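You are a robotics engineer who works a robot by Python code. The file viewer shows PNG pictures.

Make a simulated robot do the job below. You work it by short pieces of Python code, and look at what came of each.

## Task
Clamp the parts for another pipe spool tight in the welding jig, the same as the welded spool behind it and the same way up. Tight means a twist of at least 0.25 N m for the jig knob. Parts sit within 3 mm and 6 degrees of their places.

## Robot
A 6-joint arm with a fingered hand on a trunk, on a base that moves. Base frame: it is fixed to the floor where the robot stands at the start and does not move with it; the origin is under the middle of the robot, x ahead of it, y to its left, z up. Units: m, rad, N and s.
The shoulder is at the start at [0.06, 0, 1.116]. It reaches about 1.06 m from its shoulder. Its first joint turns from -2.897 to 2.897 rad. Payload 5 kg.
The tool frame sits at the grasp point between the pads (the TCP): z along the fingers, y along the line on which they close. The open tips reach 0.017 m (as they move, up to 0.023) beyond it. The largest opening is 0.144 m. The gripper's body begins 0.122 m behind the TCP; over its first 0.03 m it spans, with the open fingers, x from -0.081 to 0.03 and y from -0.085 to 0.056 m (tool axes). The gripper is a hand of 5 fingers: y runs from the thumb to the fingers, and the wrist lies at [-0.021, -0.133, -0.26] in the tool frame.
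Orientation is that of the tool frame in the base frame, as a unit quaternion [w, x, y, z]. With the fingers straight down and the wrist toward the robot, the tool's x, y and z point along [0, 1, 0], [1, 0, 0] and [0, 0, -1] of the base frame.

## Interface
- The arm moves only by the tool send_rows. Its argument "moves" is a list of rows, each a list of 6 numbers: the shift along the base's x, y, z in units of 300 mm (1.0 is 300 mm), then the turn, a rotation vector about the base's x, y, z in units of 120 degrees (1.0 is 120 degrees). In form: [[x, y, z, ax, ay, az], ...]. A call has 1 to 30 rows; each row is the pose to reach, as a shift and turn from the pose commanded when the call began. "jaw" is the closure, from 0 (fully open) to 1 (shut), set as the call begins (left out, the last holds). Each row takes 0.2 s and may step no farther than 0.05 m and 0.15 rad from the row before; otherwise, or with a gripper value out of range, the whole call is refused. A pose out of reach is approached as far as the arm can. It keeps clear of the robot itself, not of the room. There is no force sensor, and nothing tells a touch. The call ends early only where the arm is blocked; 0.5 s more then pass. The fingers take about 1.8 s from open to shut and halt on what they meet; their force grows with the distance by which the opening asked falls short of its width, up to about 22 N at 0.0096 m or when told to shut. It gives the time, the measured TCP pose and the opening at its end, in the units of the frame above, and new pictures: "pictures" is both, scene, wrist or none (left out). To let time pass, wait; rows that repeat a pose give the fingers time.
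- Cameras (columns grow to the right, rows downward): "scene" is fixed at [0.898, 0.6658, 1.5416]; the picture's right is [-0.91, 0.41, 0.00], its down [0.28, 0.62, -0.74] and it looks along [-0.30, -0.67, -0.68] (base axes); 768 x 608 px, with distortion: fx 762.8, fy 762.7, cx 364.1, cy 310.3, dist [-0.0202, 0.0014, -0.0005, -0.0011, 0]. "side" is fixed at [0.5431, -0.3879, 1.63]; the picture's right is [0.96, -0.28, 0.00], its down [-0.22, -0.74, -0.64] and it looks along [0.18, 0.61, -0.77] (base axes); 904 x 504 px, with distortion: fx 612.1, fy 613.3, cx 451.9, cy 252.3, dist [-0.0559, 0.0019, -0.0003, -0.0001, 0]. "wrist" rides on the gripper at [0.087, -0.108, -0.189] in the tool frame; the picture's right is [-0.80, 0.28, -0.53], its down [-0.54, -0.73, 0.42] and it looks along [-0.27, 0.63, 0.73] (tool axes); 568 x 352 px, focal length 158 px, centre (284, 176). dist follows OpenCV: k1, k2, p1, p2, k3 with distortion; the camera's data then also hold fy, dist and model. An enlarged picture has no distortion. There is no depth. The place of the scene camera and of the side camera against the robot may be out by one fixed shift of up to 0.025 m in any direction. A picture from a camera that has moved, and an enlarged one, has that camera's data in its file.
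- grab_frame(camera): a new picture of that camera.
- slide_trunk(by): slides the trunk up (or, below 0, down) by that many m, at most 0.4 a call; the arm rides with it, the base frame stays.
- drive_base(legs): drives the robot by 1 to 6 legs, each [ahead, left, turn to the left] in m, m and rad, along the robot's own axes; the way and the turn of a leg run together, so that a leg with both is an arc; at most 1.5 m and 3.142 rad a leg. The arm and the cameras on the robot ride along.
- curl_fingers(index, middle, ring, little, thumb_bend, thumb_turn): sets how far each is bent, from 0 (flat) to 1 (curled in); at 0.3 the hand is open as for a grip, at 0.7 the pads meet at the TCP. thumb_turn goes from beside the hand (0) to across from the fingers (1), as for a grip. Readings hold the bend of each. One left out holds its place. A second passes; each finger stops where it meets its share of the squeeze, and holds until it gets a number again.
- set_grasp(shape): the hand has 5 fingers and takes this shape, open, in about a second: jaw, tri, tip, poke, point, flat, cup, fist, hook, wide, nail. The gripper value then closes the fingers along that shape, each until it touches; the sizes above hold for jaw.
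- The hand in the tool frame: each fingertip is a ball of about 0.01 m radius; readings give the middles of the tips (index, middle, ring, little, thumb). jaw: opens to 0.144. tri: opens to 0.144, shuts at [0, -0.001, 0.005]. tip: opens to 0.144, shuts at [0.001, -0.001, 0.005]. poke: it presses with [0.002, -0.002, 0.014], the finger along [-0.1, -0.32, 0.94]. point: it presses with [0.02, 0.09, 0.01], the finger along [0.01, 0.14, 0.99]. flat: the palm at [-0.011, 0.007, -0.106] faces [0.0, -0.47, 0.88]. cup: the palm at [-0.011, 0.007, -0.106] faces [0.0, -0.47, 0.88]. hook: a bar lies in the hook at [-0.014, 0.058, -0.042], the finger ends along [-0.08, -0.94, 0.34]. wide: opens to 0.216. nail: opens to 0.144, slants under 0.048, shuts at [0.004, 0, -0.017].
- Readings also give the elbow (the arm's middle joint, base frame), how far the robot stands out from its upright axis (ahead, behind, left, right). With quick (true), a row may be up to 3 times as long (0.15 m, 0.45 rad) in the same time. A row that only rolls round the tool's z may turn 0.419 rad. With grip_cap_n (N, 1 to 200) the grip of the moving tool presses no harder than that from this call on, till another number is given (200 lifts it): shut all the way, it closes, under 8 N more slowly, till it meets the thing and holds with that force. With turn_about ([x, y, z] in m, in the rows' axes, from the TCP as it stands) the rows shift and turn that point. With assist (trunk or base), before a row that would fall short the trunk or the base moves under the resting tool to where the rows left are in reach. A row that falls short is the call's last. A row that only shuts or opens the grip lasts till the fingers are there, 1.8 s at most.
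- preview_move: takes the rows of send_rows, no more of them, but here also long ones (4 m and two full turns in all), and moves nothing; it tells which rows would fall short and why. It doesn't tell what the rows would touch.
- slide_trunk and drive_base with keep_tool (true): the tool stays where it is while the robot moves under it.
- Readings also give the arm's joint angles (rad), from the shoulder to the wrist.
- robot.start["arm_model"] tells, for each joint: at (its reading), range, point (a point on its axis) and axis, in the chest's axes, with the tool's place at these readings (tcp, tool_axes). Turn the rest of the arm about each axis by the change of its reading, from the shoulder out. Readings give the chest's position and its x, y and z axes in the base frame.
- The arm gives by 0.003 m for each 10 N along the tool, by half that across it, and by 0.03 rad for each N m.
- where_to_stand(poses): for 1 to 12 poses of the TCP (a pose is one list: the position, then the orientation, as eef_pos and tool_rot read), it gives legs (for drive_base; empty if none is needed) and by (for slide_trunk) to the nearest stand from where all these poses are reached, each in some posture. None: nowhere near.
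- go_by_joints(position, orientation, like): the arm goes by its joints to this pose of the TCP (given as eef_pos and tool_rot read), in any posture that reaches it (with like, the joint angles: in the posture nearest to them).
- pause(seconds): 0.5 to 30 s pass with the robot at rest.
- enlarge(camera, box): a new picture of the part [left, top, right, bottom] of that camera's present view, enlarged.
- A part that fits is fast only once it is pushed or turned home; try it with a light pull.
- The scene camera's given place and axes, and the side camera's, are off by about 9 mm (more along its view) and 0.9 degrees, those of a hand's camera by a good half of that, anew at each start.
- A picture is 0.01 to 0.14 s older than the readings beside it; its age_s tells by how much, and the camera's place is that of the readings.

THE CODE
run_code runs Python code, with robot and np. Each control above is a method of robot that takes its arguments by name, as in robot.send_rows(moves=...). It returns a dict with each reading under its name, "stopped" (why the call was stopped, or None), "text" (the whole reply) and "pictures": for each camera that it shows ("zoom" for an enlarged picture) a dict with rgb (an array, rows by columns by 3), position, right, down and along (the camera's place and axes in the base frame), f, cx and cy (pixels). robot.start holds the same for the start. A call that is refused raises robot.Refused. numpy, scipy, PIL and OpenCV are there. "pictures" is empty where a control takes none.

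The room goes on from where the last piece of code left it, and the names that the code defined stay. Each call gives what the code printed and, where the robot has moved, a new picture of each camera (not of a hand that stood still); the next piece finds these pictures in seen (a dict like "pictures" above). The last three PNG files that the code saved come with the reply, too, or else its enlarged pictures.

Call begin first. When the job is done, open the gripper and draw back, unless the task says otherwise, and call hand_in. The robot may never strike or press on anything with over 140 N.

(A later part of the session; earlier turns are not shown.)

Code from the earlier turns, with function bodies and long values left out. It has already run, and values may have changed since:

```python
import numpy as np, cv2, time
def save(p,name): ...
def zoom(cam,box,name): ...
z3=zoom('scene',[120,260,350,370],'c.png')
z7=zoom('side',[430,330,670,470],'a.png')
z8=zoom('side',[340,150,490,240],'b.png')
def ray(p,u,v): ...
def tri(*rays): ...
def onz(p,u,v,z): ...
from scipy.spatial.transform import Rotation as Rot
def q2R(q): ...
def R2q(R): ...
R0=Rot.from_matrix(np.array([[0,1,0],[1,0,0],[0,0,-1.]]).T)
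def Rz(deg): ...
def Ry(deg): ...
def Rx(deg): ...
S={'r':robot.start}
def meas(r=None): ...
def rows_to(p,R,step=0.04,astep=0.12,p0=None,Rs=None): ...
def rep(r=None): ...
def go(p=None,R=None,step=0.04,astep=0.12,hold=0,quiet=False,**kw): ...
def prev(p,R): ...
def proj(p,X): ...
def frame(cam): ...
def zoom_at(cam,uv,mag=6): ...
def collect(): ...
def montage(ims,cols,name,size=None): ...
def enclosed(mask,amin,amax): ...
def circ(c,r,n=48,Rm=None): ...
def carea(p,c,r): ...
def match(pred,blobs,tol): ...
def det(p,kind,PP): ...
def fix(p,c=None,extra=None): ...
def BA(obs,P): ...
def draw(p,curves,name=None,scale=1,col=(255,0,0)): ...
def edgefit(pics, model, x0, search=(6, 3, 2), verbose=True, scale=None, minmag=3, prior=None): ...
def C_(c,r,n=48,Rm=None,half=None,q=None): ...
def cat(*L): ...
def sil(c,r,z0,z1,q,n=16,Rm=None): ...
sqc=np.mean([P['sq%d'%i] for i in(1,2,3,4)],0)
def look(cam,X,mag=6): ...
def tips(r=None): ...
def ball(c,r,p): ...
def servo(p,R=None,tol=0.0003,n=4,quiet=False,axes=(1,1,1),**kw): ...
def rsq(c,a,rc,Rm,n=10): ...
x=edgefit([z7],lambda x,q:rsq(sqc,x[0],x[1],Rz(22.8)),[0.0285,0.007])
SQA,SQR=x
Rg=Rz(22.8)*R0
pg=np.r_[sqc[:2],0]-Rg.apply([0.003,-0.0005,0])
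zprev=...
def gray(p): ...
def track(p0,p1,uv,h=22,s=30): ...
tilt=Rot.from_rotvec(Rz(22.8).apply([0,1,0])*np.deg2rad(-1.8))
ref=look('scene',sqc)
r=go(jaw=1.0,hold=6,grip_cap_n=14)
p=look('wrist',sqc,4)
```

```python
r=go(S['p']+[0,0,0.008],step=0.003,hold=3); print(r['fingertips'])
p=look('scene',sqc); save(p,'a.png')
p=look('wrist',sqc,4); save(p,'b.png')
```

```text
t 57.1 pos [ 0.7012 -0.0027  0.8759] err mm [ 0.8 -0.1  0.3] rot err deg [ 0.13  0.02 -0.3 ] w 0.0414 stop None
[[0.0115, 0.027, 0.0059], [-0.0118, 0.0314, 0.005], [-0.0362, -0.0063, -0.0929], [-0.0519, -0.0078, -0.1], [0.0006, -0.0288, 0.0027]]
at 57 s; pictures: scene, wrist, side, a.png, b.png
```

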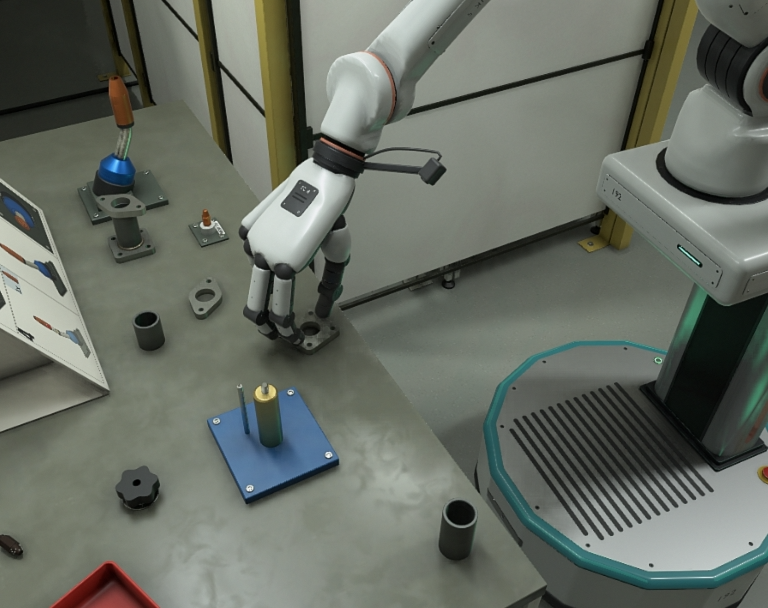

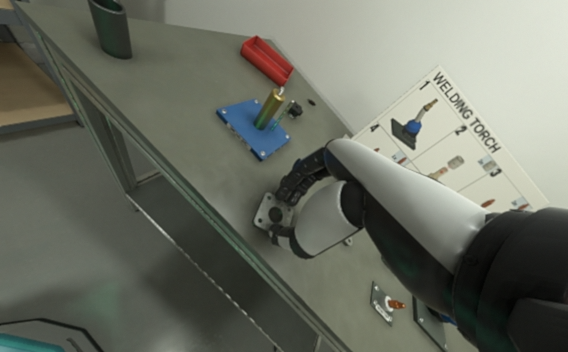

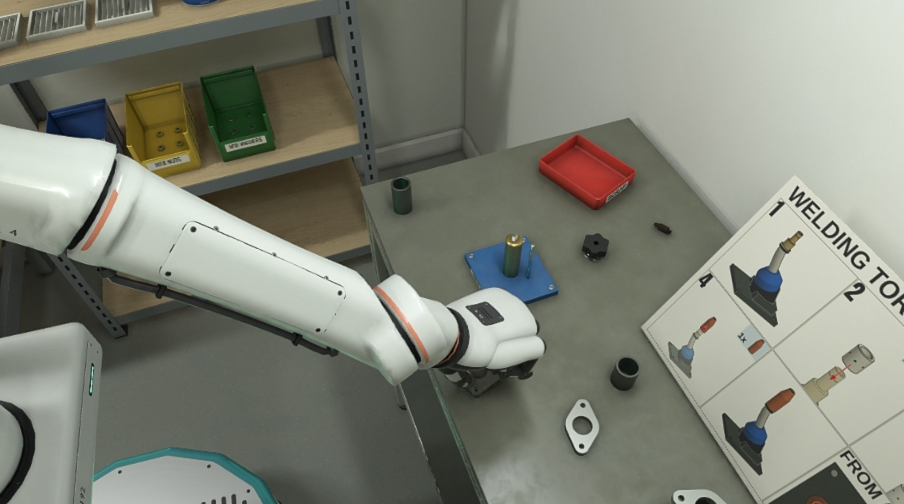

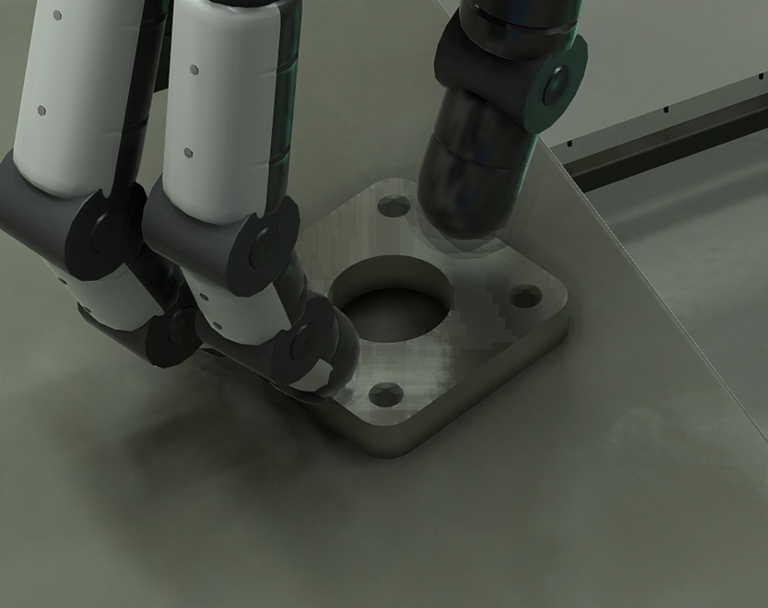

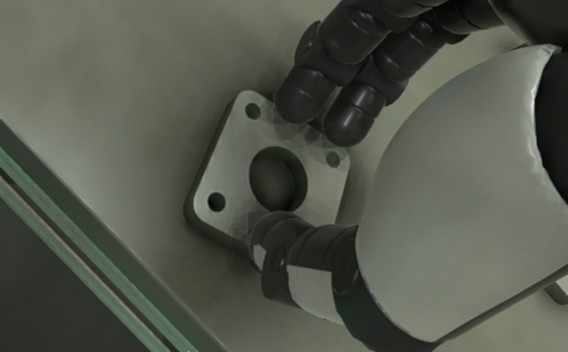

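```python
go(jaw=0.5,hold=3); go(S['p']+[0,0,0.15])
pv=np.array([0.70,0.15,1.12]); cs=fix(dict(robot.start['pictures']['scene'],cam='scene'))
xa=cs['position']-pv; xa/=np.linalg.norm(xa); ya=np.cross([0,0,-1.],xa); ya/=np.linalg.norm(ya); za=np.cross(xa,ya)
Rv=Rot.from_matrix(np.c_[xa,ya,za]); print(Rv.as_matrix(),prev(pv,Rv))
go(pv,Rv,hold=2)
def grid(p):
    c,R=meas(); L=[]
    for z in(0,0.01,0.02): L.append(c+R.apply([[0.006,y,z] for y in np.arange(-0.05,0.0501,0.005)]))
    return L
r=go(jaw=0.58,hold=3); print(r['fingertips'])
p=look('scene',meas()[0],6); draw(p,[ball(t,0.01,p) for t in tips()[[0,4]]]+grid(p),'a.png')
S['r']=robot.set_grasp(shape='nail')
ims=[]
for j in (0.55,0.6,0.65,0.7,0.75,0.8):
    r=go(jaw=j,quiet=True,hold=3); print(j,r['width'],r['bend'],r['fingertips'])
    p=look('scene',meas()[0],6); ims.append(draw(p,[ball(t,0.01,p) for t in tips()[[0,4]]]+grid(p)))
montage(ims,3,'b.png',(512,405))
```

```text
t 58.9 pos [ 0.7009 -0.0029  0.8758] err mm [ 0.5 -0.3  0.2] rot err deg [ 0.03  0.08 -0.14] w 0.0718 stop None
t 60.2 pos [ 0.7011 -0.0034  1.0258] err mm [ 0.7 -0.8  0.2] rot err deg [ 0.03  0.08 -0.14] w 0.0719 stop None
[[ 0.3032  0.9261  0.2246]
 [ 0.7441 -0.3773  0.5513]
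 [ 0.5953  0.     -0.8035]] every row is in reach
fingertips at the last pose, as now bent (base frame): [[0.748, 0.144, 1.124], [0.741, 0.126, 1.109], [0.663, 0.084, 1.162], [0.654, 0.067, 1.159], [0.658, 0.169, 1.117]]
t 62.5 pos [0.7    0.1508 1.1216] err mm [0.  0.8 1.6] rot err deg [-0.08 -0.13 -0.3 ] w 0.0719 stop None
t 64.1 pos [0.7    0.1508 1.1215] err mm [0.  0.8 1.5] rot err deg [ 0.09 -0.06 -0.09] w 0.0612 stop None
[[0.0111, 0.04, 0.005], [-0.0112, 0.0398, 0.0054], [-0.0346, -0.0097, -0.0782], [-0.0516, -0.0119, -0.0881], [-0.0002, -0.0408, 0.004]]
0.55 0.0649 [0.54, 0.93, 0.95, 0.96, 0.48, 1.0] [[-0.0006, 0.0424, -0.0007], [-0.0123, -0.0053, -0.0671], [-0.0356, -0.0102, -0.0791], [-0.0514, -0.0115, -0.0863], [-0.0007, -0.0438, -0.0014]]
0.6 0.0573 [0.59, 0.93, 0.95, 0.96, 0.48, 1.0] [[-0.0006, 0.0392, -0.0077], [-0.0132, -0.0061, -0.0673], [-0.0356, -0.0102, -0.0791], [-0.0516, -0.0108, -0.0878], [0.0007, -0.0396, -0.0078]]
0.65 0.0507 [0.65, 0.93, 0.95, 0.96, 0.48, 1.0] [[0.0024, 0.0355, -0.0141], [-0.0134, -0.0051, -0.0673], [-0.0349, -0.0103, -0.0775], [-0.0526, -0.0124, -0.0887], [0.0005, -0.0372, -0.0165]]
0.7 0.0421 [0.68, 0.93, 0.95, 0.96, 0.48, 1.0] [[0.0024, 0.032, -0.0163], [-0.0128, -0.0047, -0.0672], [-0.0351, -0.0099, -0.0789], [-0.0517, -0.011, -0.0879], [0.0021, -0.0334, -0.0186]]
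0.75 0.036 [0.71, 0.93, 0.95, 0.96, 0.48, 1.0] [[0.003, 0.0281, -0.0159], [-0.0132, -0.0046, -0.0669], [-0.0351, -0.0099, -0.0789], [-0.0512, -0.0122, -0.0876], [0.0034, -0.0287, -0.0183]]
0.8 0.0283 [0.71, 0.93, 0.95, 0.96, 0.48, 1.0] [[0.0032, 0.0254, -0.0162], [-0.0121, -0.0062, -0.0672], [-0.0351, -0.0099, -0.0789], [-0.0519, -0.0113, -0.0883], [0.0029, -0.0259, -0.0175]]
at 76 s; pictures: scene, wrist, side, a.png, b.png
```

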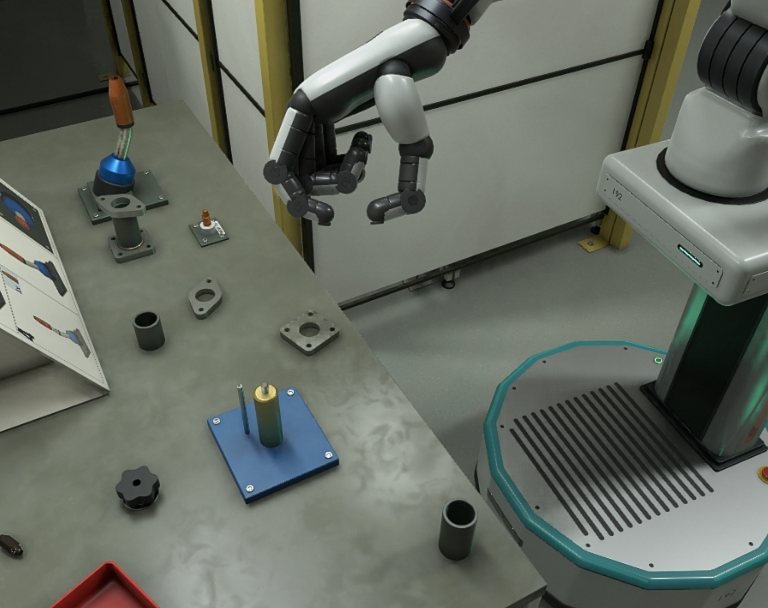

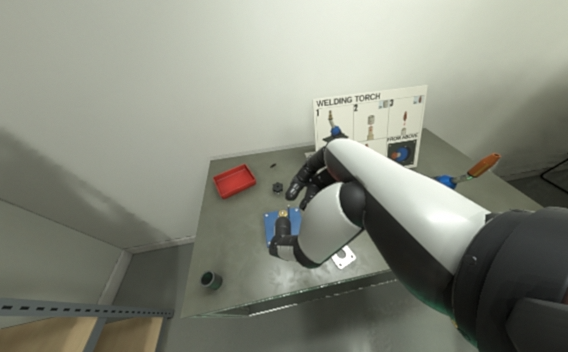

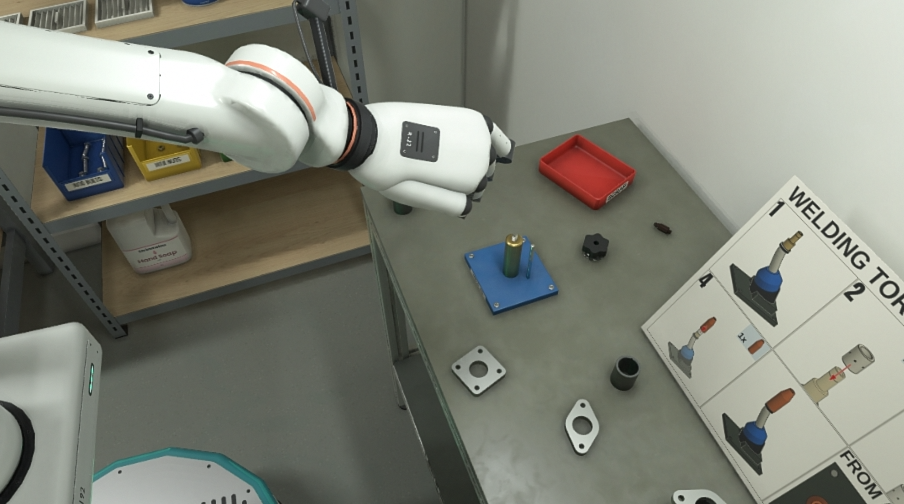

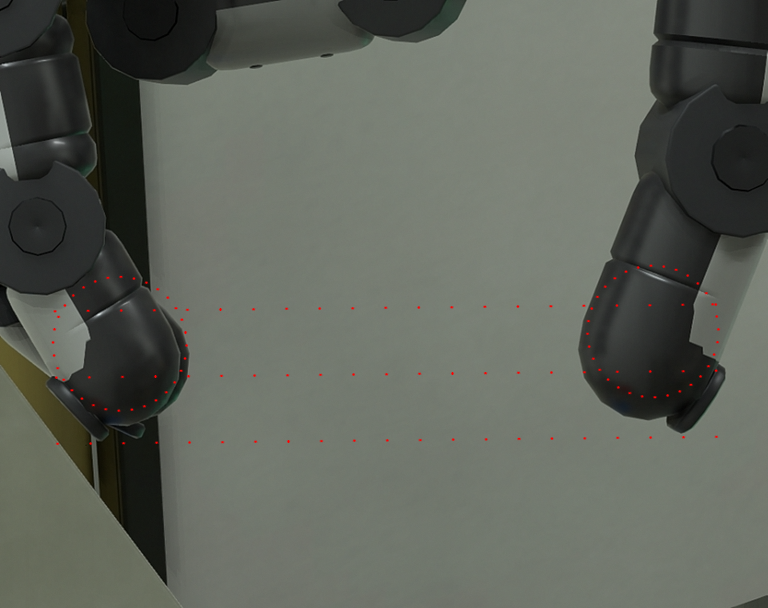

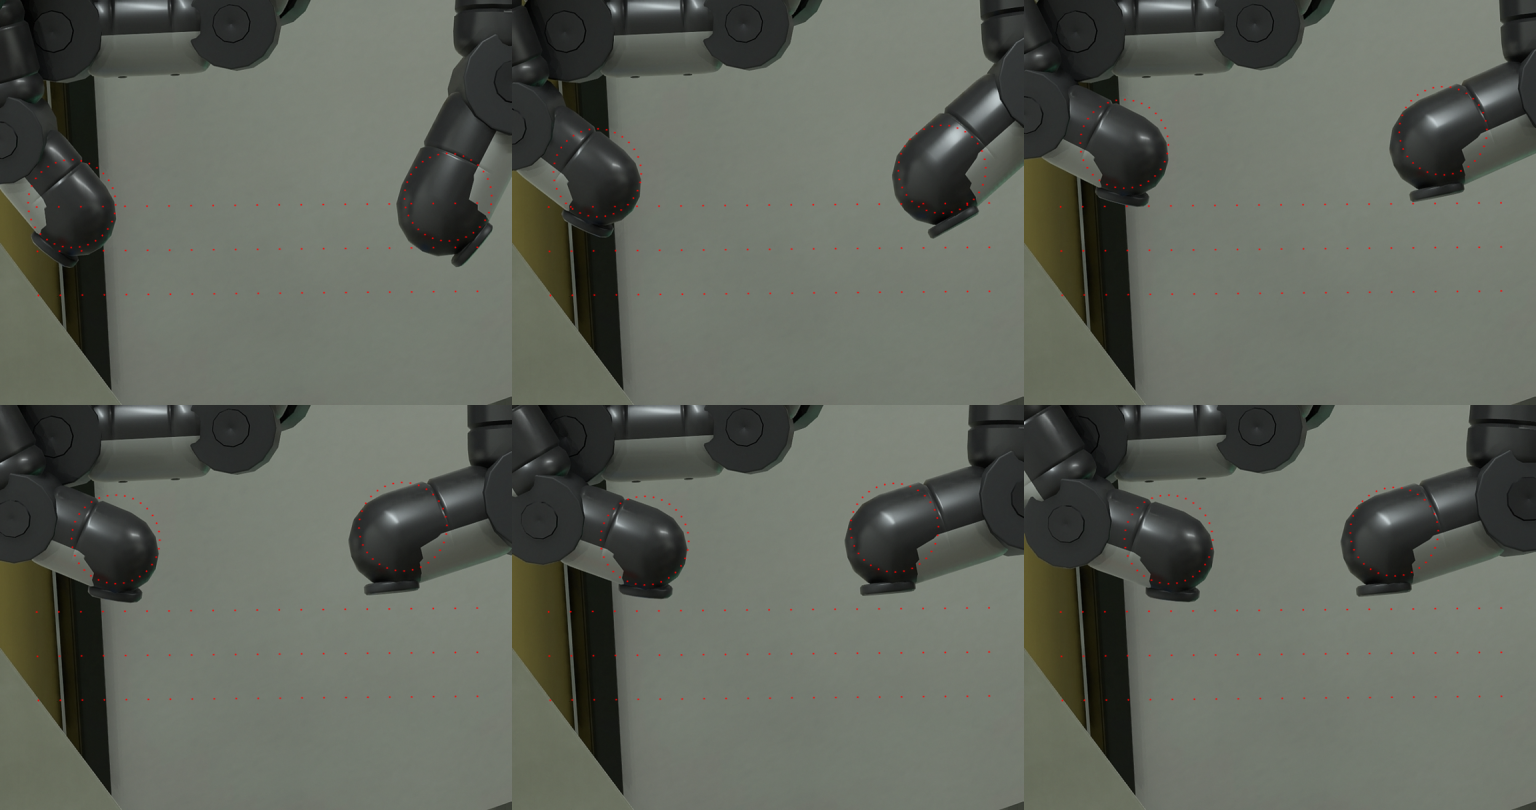

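```python
go(jaw=0.45,hold=2)
S['r']=robot.set_grasp(shape='tri')
go([0.62,0.2,1.12],Rz(22.8)*R0,jaw=0.48)
HR=0.029; BR=0.0134; hr=0.0036
def pose_R(x): return Rot.from_rotvec([x[4],x[5],0])*Rot.from_euler('z',x[3]) if len(x)>4 else Rot.from_euler('z',x[3])
def sqmodel(x,q):
    Rm=pose_R(x); c=np.array(x[:3])
    return cat(C_(c,BR,40,Rm),*[C_(c+Rm.apply(Rz(45+90*k).apply([HR,0,0])),hr,16,Rm) for k in range(4)],rsq(c,SQA,SQR,Rm))
def sqcurves(x): return [sqmodel(x,None)[0]]
pa=look('scene',sqc); pb=look('side',sqc)
xs=edgefit([pa,pb],sqmodel,np.r_[sqc+[-0.002,-0.001,0],np.deg2rad(22.8)],search=(10,5,2)); print(xs[:3],np.rad2deg(xs[3]))
draw(pb,sqcurves(xs),'a.png')
# table edge
E1=onz(fix(z7),0,58,0.848);E2=onz(fix(z7),183,505,0.848);E3=onz(fix(z8),146,210,0.848);E4=onz(fix(z3),525,0,0.848);E5=onz(fix(z3),767,322,0.848);print(E1,E2,E3,E4,E5)
```

```text
t 77.3 pos [0.7    0.1507 1.1215] err mm [0.  0.7 1.5] rot err deg [-0.03 -0.14 -0.03] w 0.0787 stop None
t 80.7 pos [0.6208 0.2    1.1198] err mm [ 0.8  0.  -0.2] rot err deg [-0.13 -0.19  0.04] w 0.074 stop None
  fit n 311 med 0.26 inl 0.95
[0.6984 0.0004 0.8579] 22.66709522522862
[0.6354 0.0628 0.848 ] [ 0.6523 -0.1331  0.848 ] [0.6078 0.4125 0.848 ] [ 0.6599 -0.2461  0.848 ] [ 0.6405 -0.0044  0.848 ]
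at 81 s; pictures: scene, wrist, side, a.png
```

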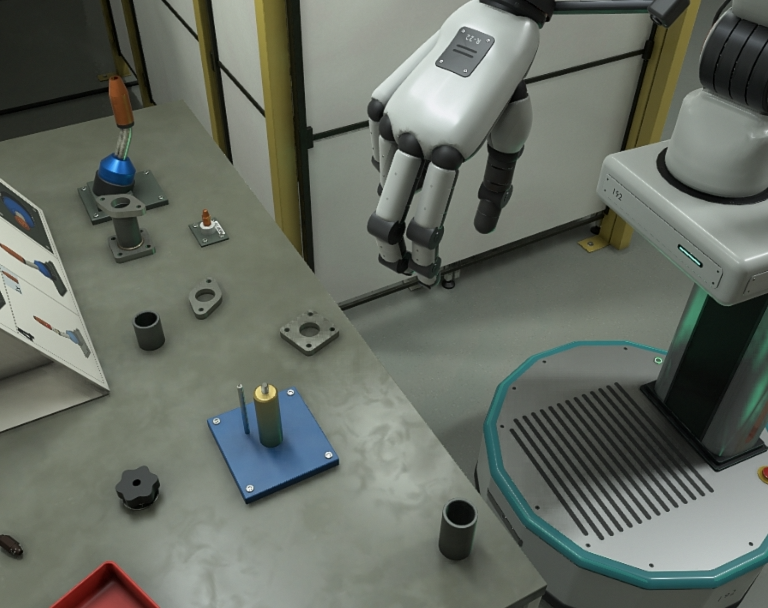

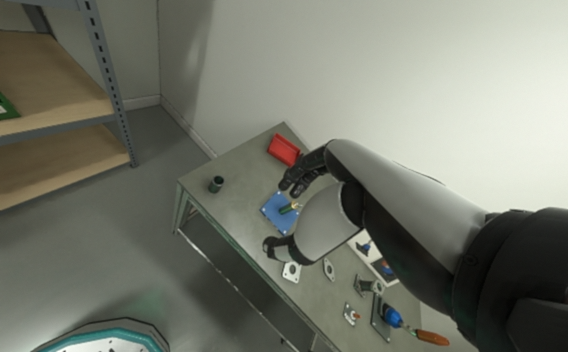

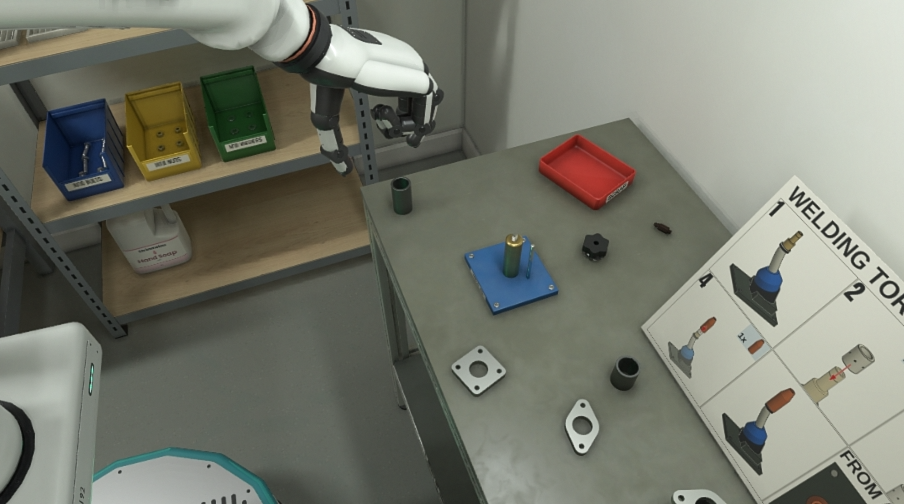

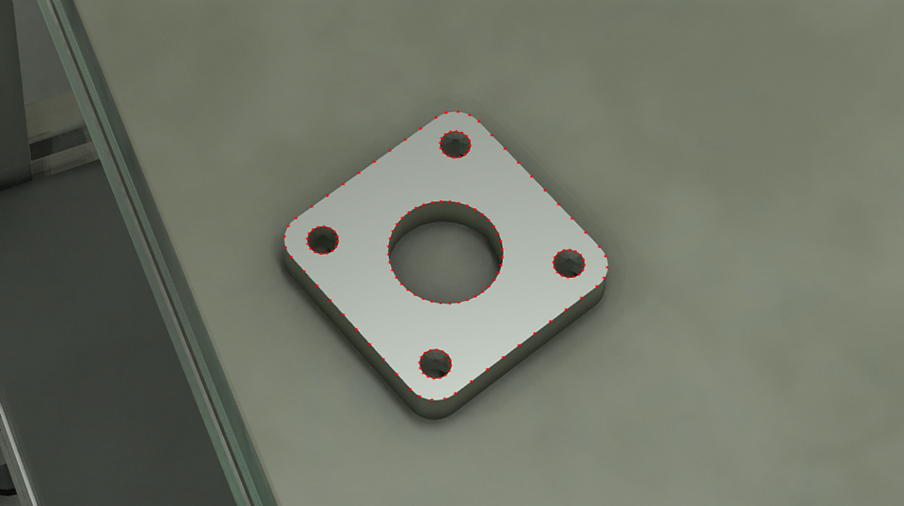

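```python
def tiltR(yaw,t): return Rz(yaw)*Ry(-t)*R0   # t>0: thumb lower
Rg=tiltR(22.7,1.2)
pg=np.r_[xs[:2],0]-Rg.apply([0.003,-0.0005,0]); 
go([pg[0],pg[1],1.02],Rg,quiet=True); go([pg[0],pg[1],0.88],jaw=0.5,quiet=True); servo([pg[0],pg[1],0.875],Rg,tol=0.0006)
go([S['p'][0],S['p'][1],0.8665],step=0.004,hold=2)
ims=[look('scene',sqc)['rgb']]
for j,cap in ((0.56,3),(0.6,3),(1,3),(1,5),(1,8)):
    r=go(jaw=j,hold=5,grip_cap_n=cap,quiet=True); print(j,cap,r['width'],meas()[0],np.array(r['fingertips'])[[0,1,4]].tolist()); ims.append(look('scene',sqc)['rgb'])
montage([i[150:520,150:620] for i in ims],3,'a.png')
```

```text
servo [ 0.6988 -0.0025  0.8754] err [-1.2 -0.3  0.4] [-0.05  0.28  0.14]
t 87.8 pos [ 0.699  -0.0028  0.8674] err mm [ 0.3 -1.3  0.9] rot err deg [-0.02  0.29 -0.05] w 0.0714 stop None
0.56 3 0.0639 [ 0.7005 -0.0034  0.8678] [[0.0125, 0.0419, 0.0064], [-0.0133, 0.0412, 0.0046], [0.0002, -0.0428, 0.0049]]
0.6 3 0.058 [ 0.7004 -0.0035  0.8679] [[0.0117, 0.0394, 0.0058], [-0.0126, 0.0398, 0.0044], [0.0004, -0.04, 0.0042]]
1 3 0.0538 [ 0.7004 -0.0035  0.8678] [[0.0127, 0.0356, 0.0066], [-0.0126, 0.0365, 0.0063], [0.0001, -0.0387, 0.0038]]
1 5 0.0533 [ 0.7003 -0.0035  0.8678] [[0.0124, 0.0356, 0.006], [-0.0116, 0.0366, 0.0048], [0.0001, -0.0387, 0.0038]]
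1 8 0.0518 [ 0.7002 -0.0036  0.868 ] [[0.0124, 0.0356, 0.006], [-0.0116, 0.0366, 0.0048], [0.0004, -0.038, 0.0037]]
at 96 s; pictures: scene, wrist, side, a.png
```

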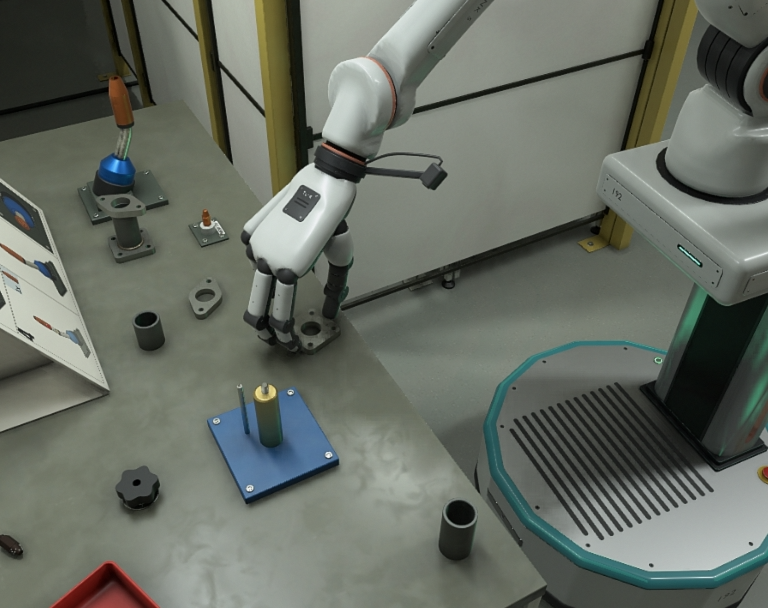

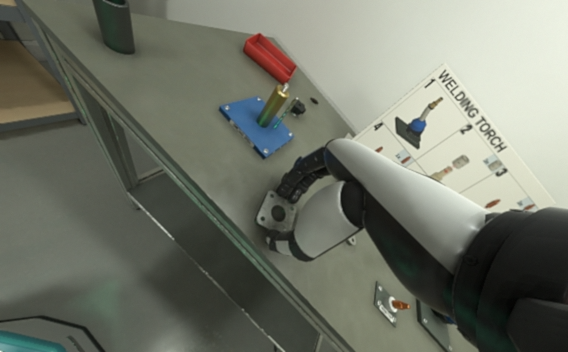

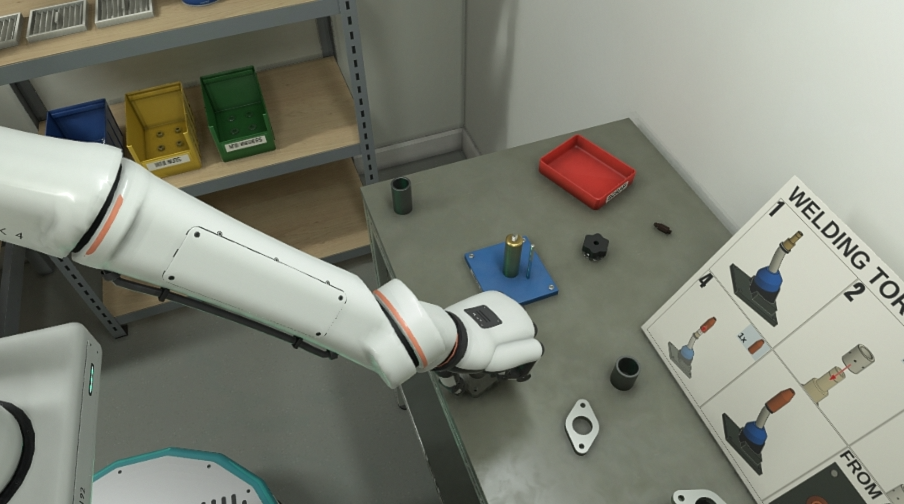

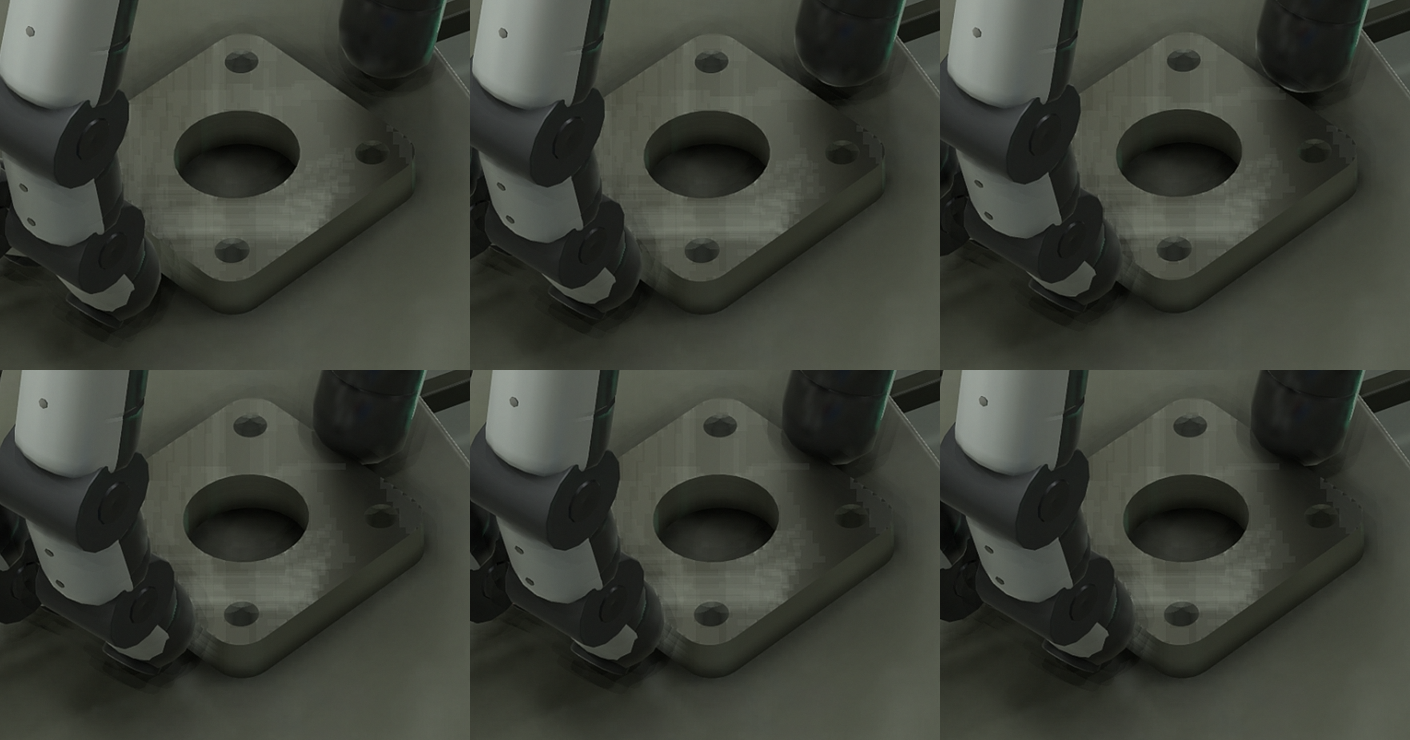

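```python
ims=[]
for k in range(4):
    r=go(S['p']+[0,0,0.0015],hold=1,quiet=True); print(r['width'],meas()[0],np.array(r['fingertips'])[[0,1,4]].tolist()); ims.append(look('scene',sqc)['rgb'])
montage([i[150:520,150:620] for i in ims],2,'a.png')
```

```text
0.051 [ 0.6978 -0.0022  0.8689] [[0.0124, 0.0356, 0.006], [-0.0116, 0.0366, 0.0048], [0.0004, -0.038, 0.0037]]
0.0506 [ 0.6984 -0.0023  0.8702] [[0.013, 0.0333, 0.0062], [-0.0116, 0.0347, 0.005], [0.0006, -0.037, 0.0037]]
0.0501 [ 0.6988 -0.0036  0.8718] [[0.0129, 0.0327, 0.0051], [-0.012, 0.0335, 0.0047], [0.0005, -0.0344, 0.0037]]
0.0452 [ 0.7001 -0.0016  0.8739] [[0.0117, 0.0302, 0.0051], [-0.0119, 0.0323, 0.0042], [0.0002, -0.0293, 0.0023]]
at 99 s; pictures: scene, wrist, side, a.png
```

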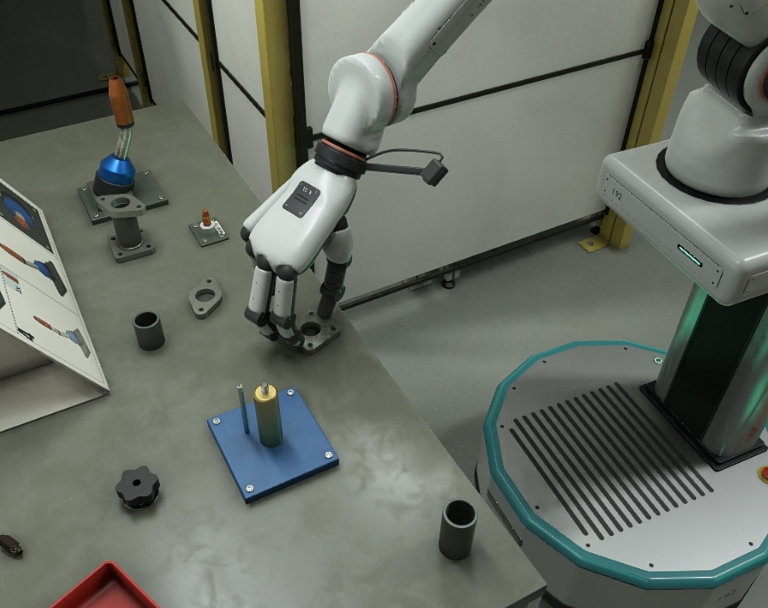

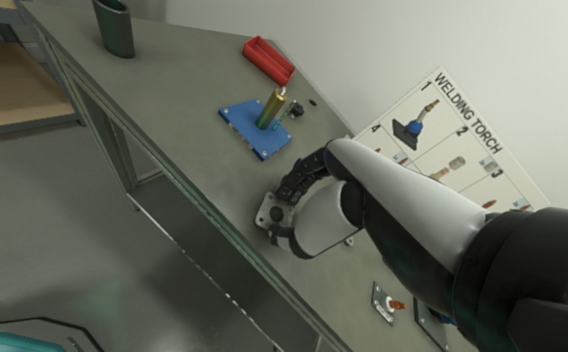

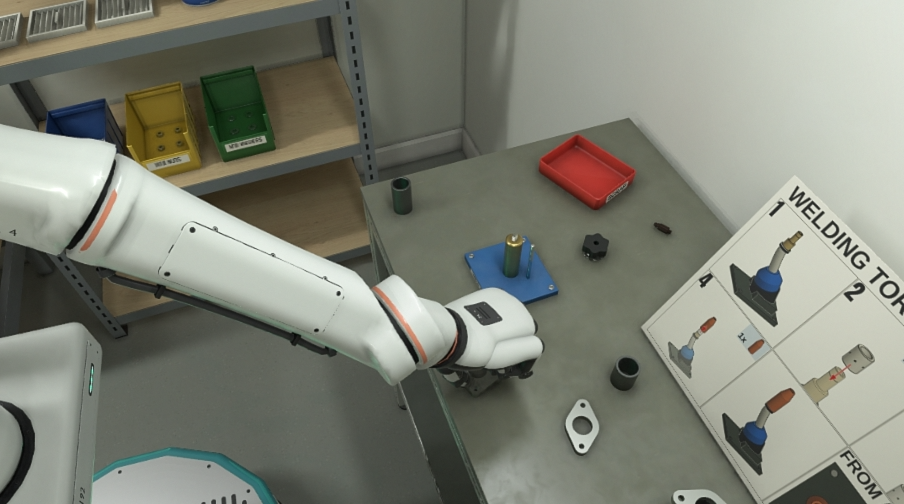

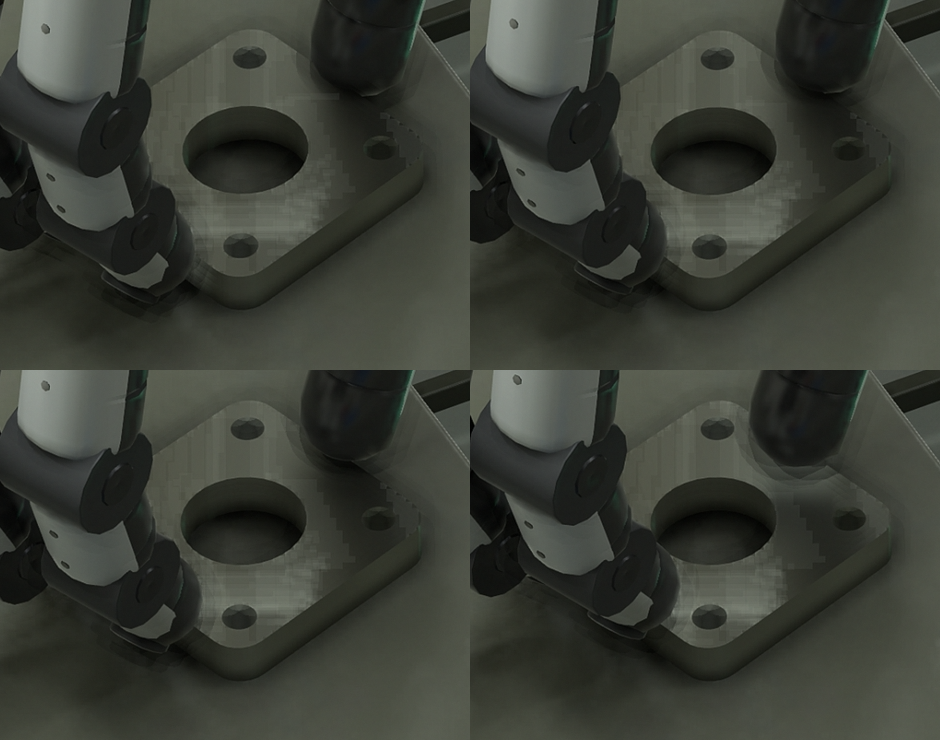

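```python
go(jaw=0.5,hold=3,quiet=True)
p=look('scene',sqc); xs=edgefit([p],lambda x,q:sqmodel(np.r_[x[0],x[1],0.858,x[2]],q),[0.697,-0.0005,np.deg2rad(22.7)],search=(10,5,2)); print(xs[:2],np.rad2deg(xs[2]))
go([S['p'][0],S['p'][1],0.8675],step=0.003,hold=1)
go(jaw=0.625,hold=4,grip_cap_n=5)
Rg2=tiltR(4.7,1.2)
tgt=np.r_[0.660,0.0,0]-Rg2.apply([0.003,-0.001,0]); off=S['p']-meas()[0]
go([tgt[0],tgt[1],0.8677],Rz(-18)*S['R'],step=0.003,astep=0.03,hold=2)
p=look('scene',[0.66,0,0.858]); save(p,'a.png')
p=look('wrist',[0.66,0,0.858],4); save(p,'b.png')
```

```text
fit n 134 med 0.24 inl 0.94
[0.6967 0.0001] 22.88487908932994
t 101.3 pos [ 0.6975 -0.0028  0.8673] err mm [-1.2 -1.3 -0.2] rot err deg [ 0.01  0.13 -0.05] w 0.0719 stop None
t 103.4 pos [ 0.6977 -0.0029  0.8678] err mm [-1.  -1.4  0.3] rot err deg [ 0.04 -0.02 -0.05] w 0.0536 stop None
t 106.6 pos [ 0.6613 -0.0034  0.8686] err mm [ 0.1 -0.5  0.9] rot err deg [ 0.12 -0.09  0.05] w 0.0542 stop None
at 107 s; pictures: scene, wrist, side, a.png, b.png
```

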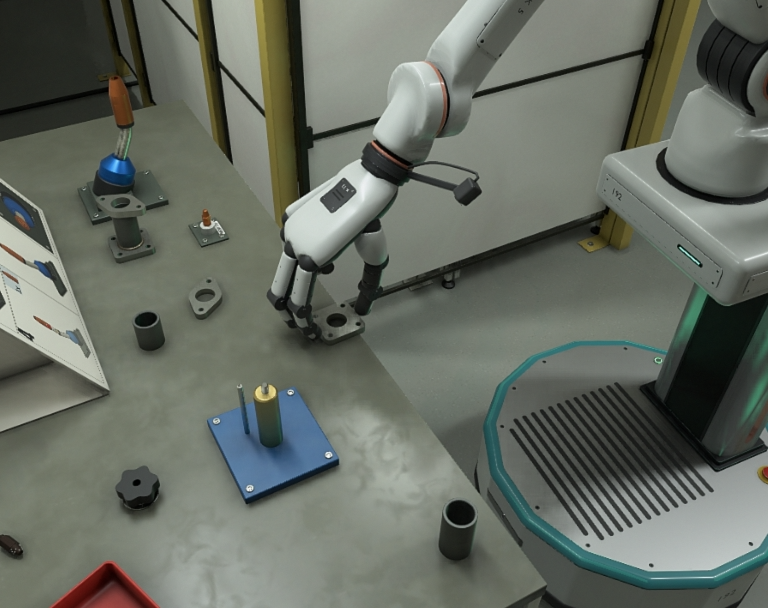

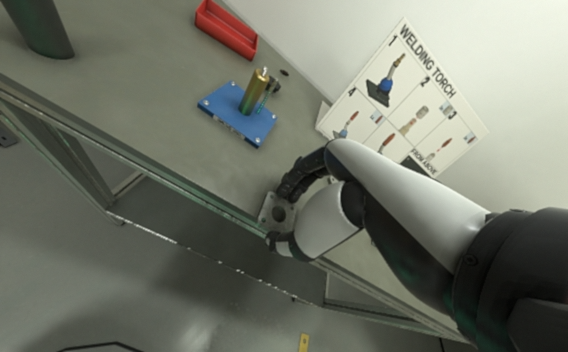

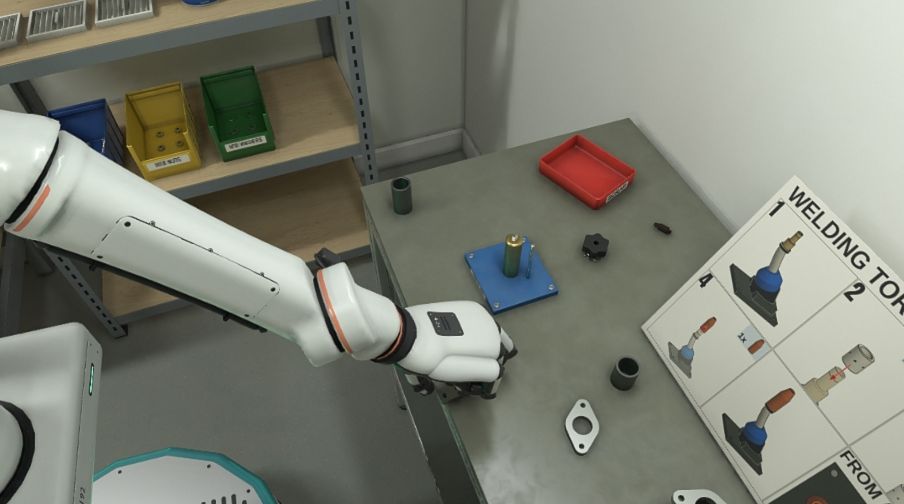

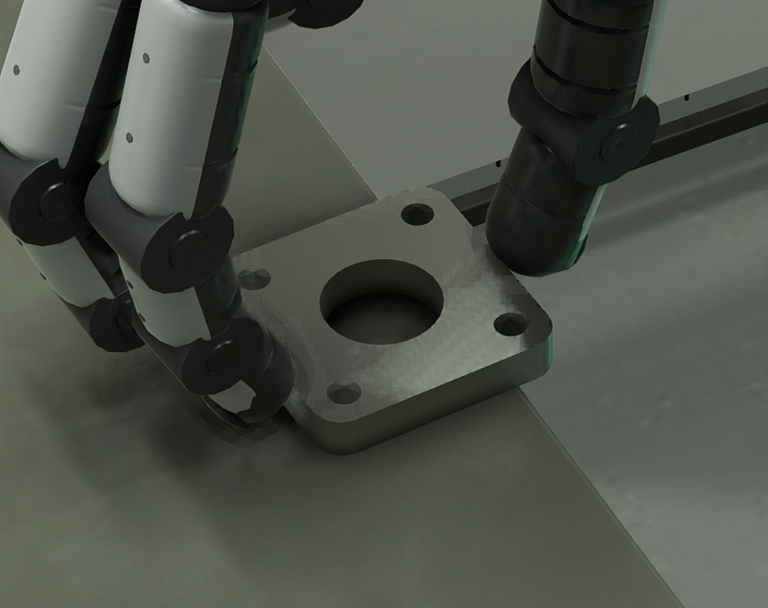

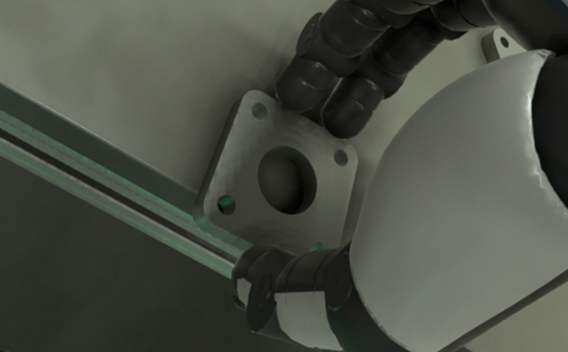

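```python
go(jaw=0.49,hold=3,quiet=True)
p=look('scene',[0.66,0,0.858]); xs=edgefit([p],lambda x,q:sqmodel(np.r_[x[0],x[1],0.858,x[2]],q),[0.66,0,np.deg2rad(4.7)],search=(12,5,2)); print(xs[:2],np.rad2deg(xs[2]))
yaw=np.rad2deg(xs[2]); Rg=tiltR(yaw,11)
tg=np.r_[xs[:2],0]-Rg.apply([0.003,-0.0005,0.006])
go([tg[0],tg[1],0.863],Rg,step=0.003,astep=0.04,hold=1)
go([tg[0],tg[1],0.8597],hold=1)
go(jaw=0.56,hold=3,grip_cap_n=6)
r=go(jaw=1,hold=5,grip_cap_n=6); print(r['fingertips'])
p=look('scene',[0.66,0,0.858]); save(p,'a.png')
r=go(jaw=1,hold=4,grip_cap_n=16); print(r['fingertips'])
p=look('scene',[0.66,0,0.858]); save(p,'b.png')
p=look('wrist',[0.66,0,0.858],4); save(p,'c.png')
```

```text
fit n 152 med 0.24 inl 0.98
[ 0.6599 -0.0022] 7.302434896362004
t 110.0 pos [ 0.6598 -0.0071  0.863 ] err mm [ 0.2 -1.9  0. ] rot err deg [-0.12  0.18 -0.23] w 0.0731 stop None
t 110.6 pos [ 0.6613 -0.0067  0.86  ] err mm [ 1.7 -1.5  0.3] rot err deg [ 0.04  0.19 -0.21] w 0.0731 stop None
t 112.1 pos [ 0.6612 -0.0067  0.86  ] err mm [ 1.6 -1.5  0.3] rot err deg [-0.12  0.19 -0.31] w 0.063 stop None
t 114.0 pos [ 0.6611 -0.0067  0.86  ] err mm [ 1.5 -1.5  0.3] rot err deg [-0.05  0.1  -0.06] w 0.0564 stop None
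[[0.0119, 0.0374, 0.006], [-0.0121, 0.0376, 0.0053], [-0.0363, -0.0094, -0.0924], [-0.0518, -0.0074, -0.099], [0.0007, -0.0385, 0.0037]]
t 115.1 pos [ 0.6612 -0.0067  0.8602] err mm [ 1.6 -1.5  0.5] rot err deg [-0.13  0.34 -0.22] w 0.0535 stop None
[[0.0121, 0.0375, 0.005], [-0.0134, 0.037, 0.0049], [-0.0369, -0.0072, -0.0927], [-0.0517, -0.0077, -0.0997], [0.0003, -0.0382, 0.0038]]
at 115 s; pictures: scene, wrist, side, a.png, b.png, c.png
```

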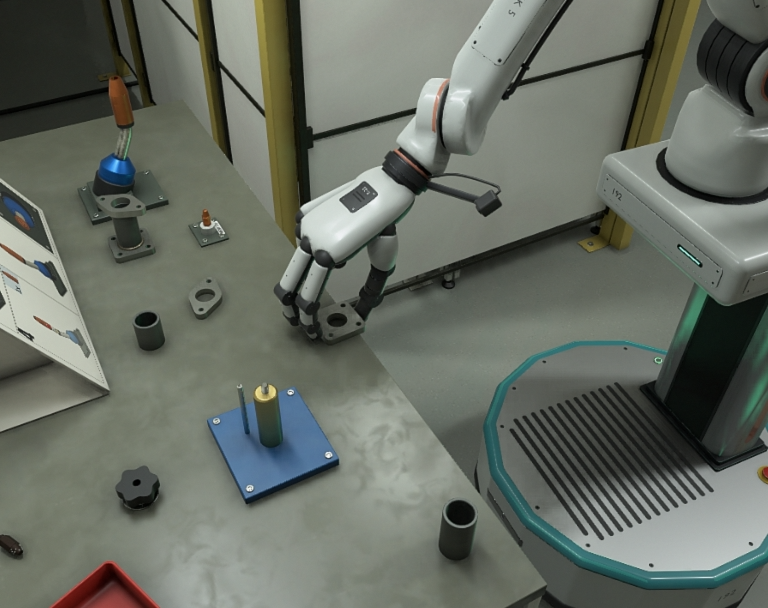

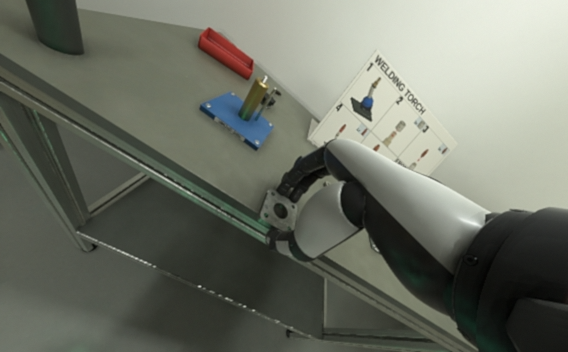

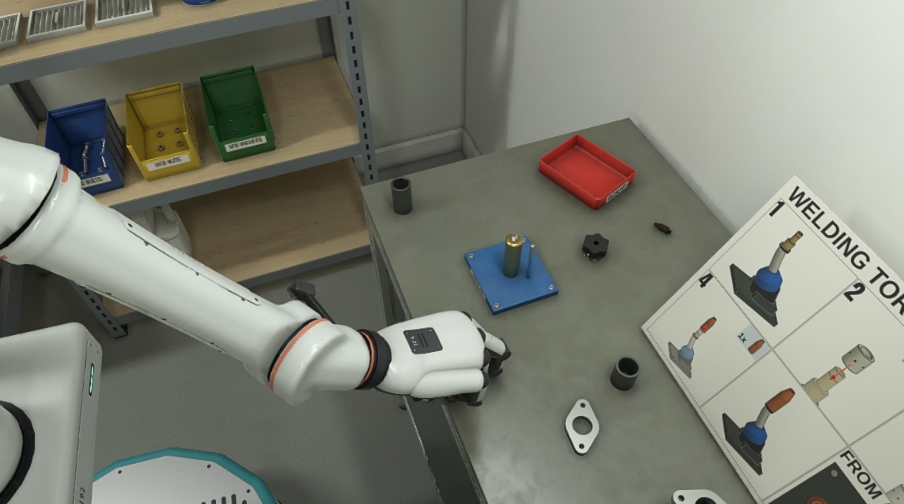

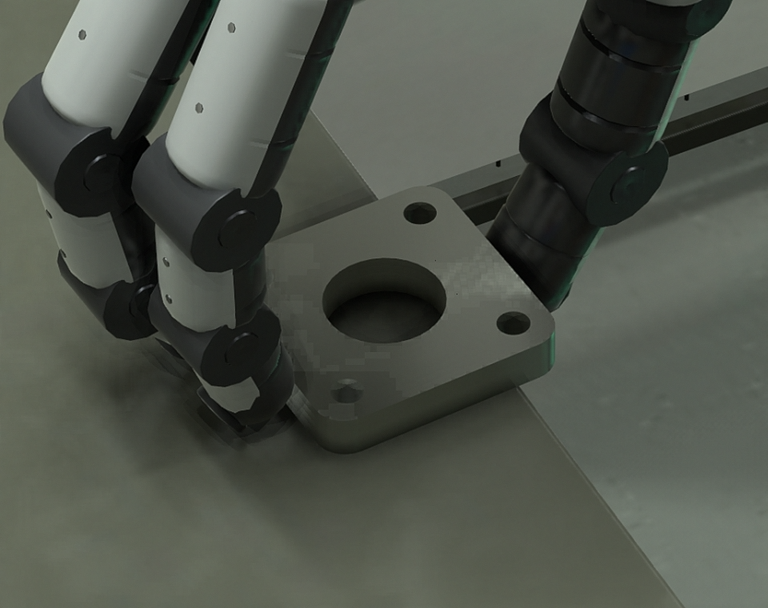

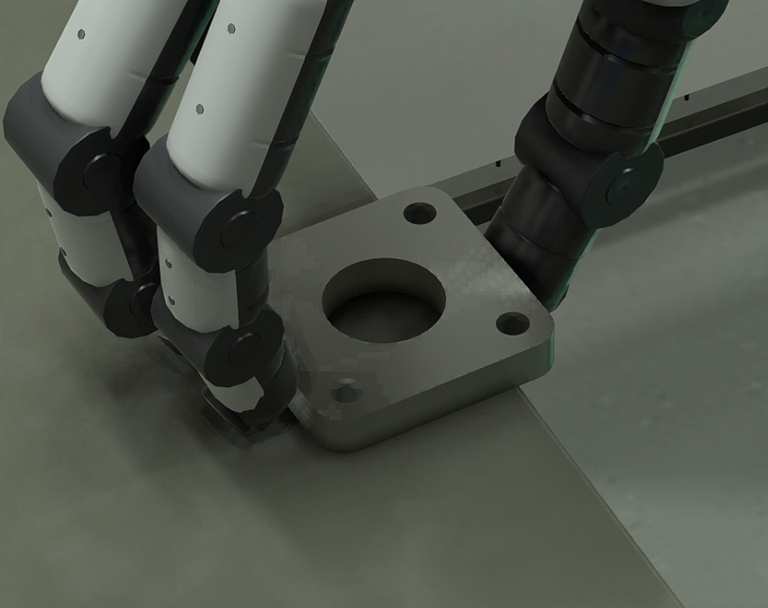

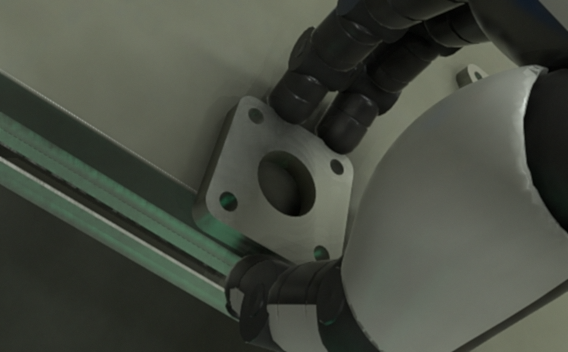

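```python
def fit_flange(model,x0,cams=('scene','wrist'),search=(10,5,2),mags=None,name=None,verbose=True):
    pics=[look(c,x0[:3],{'wrist':5}.get(c,6)) for c in cams]
    x=edgefit(pics,model,x0,search=search,scale=np.r_[[0.001]*3,[0.02]*(len(x0)-3)],verbose=verbose)
    if name: montage([draw(p,[model(x,fix(p))[0]]) for p in pics],len(pics),name)
    return x,pics
xs=np.r_[0.6595,-0.0028,0.858,np.deg2rad(7.3),0,0]
for k in range(4):
    if k: r=go(S['p']+[0,0,0.002],hold=2,quiet=True); xs[2]+=0.0015
    xs,pics=fit_flange(sqmodel,xs,name='a.png',verbose=False); print(S['r']['width'],meas()[0],xs[:3],np.rad2deg(xs[3:]))
    if S['r']['width']<0.051: break
```

```text
0.0535 [ 0.6612 -0.0067  0.8602] [ 0.6591 -0.0026  0.8577] [ 7.2512 -0.0256 -0.1093]
0.0534 [ 0.6609 -0.0069  0.8605] [ 0.659  -0.0012  0.859 ] [ 6.9884 -0.7375 -0.9312]
0.0531 [ 0.6593 -0.006   0.8646] [ 0.6587 -0.0019  0.861 ] [ 7.3573 -0.2843 -0.6753]
0.0531 [ 0.6594 -0.0058  0.8667] [ 0.6586 -0.0019  0.8631] [ 7.355  -0.1595 -0.7615]
at 117 s; pictures: scene, wrist, side, a.png
```

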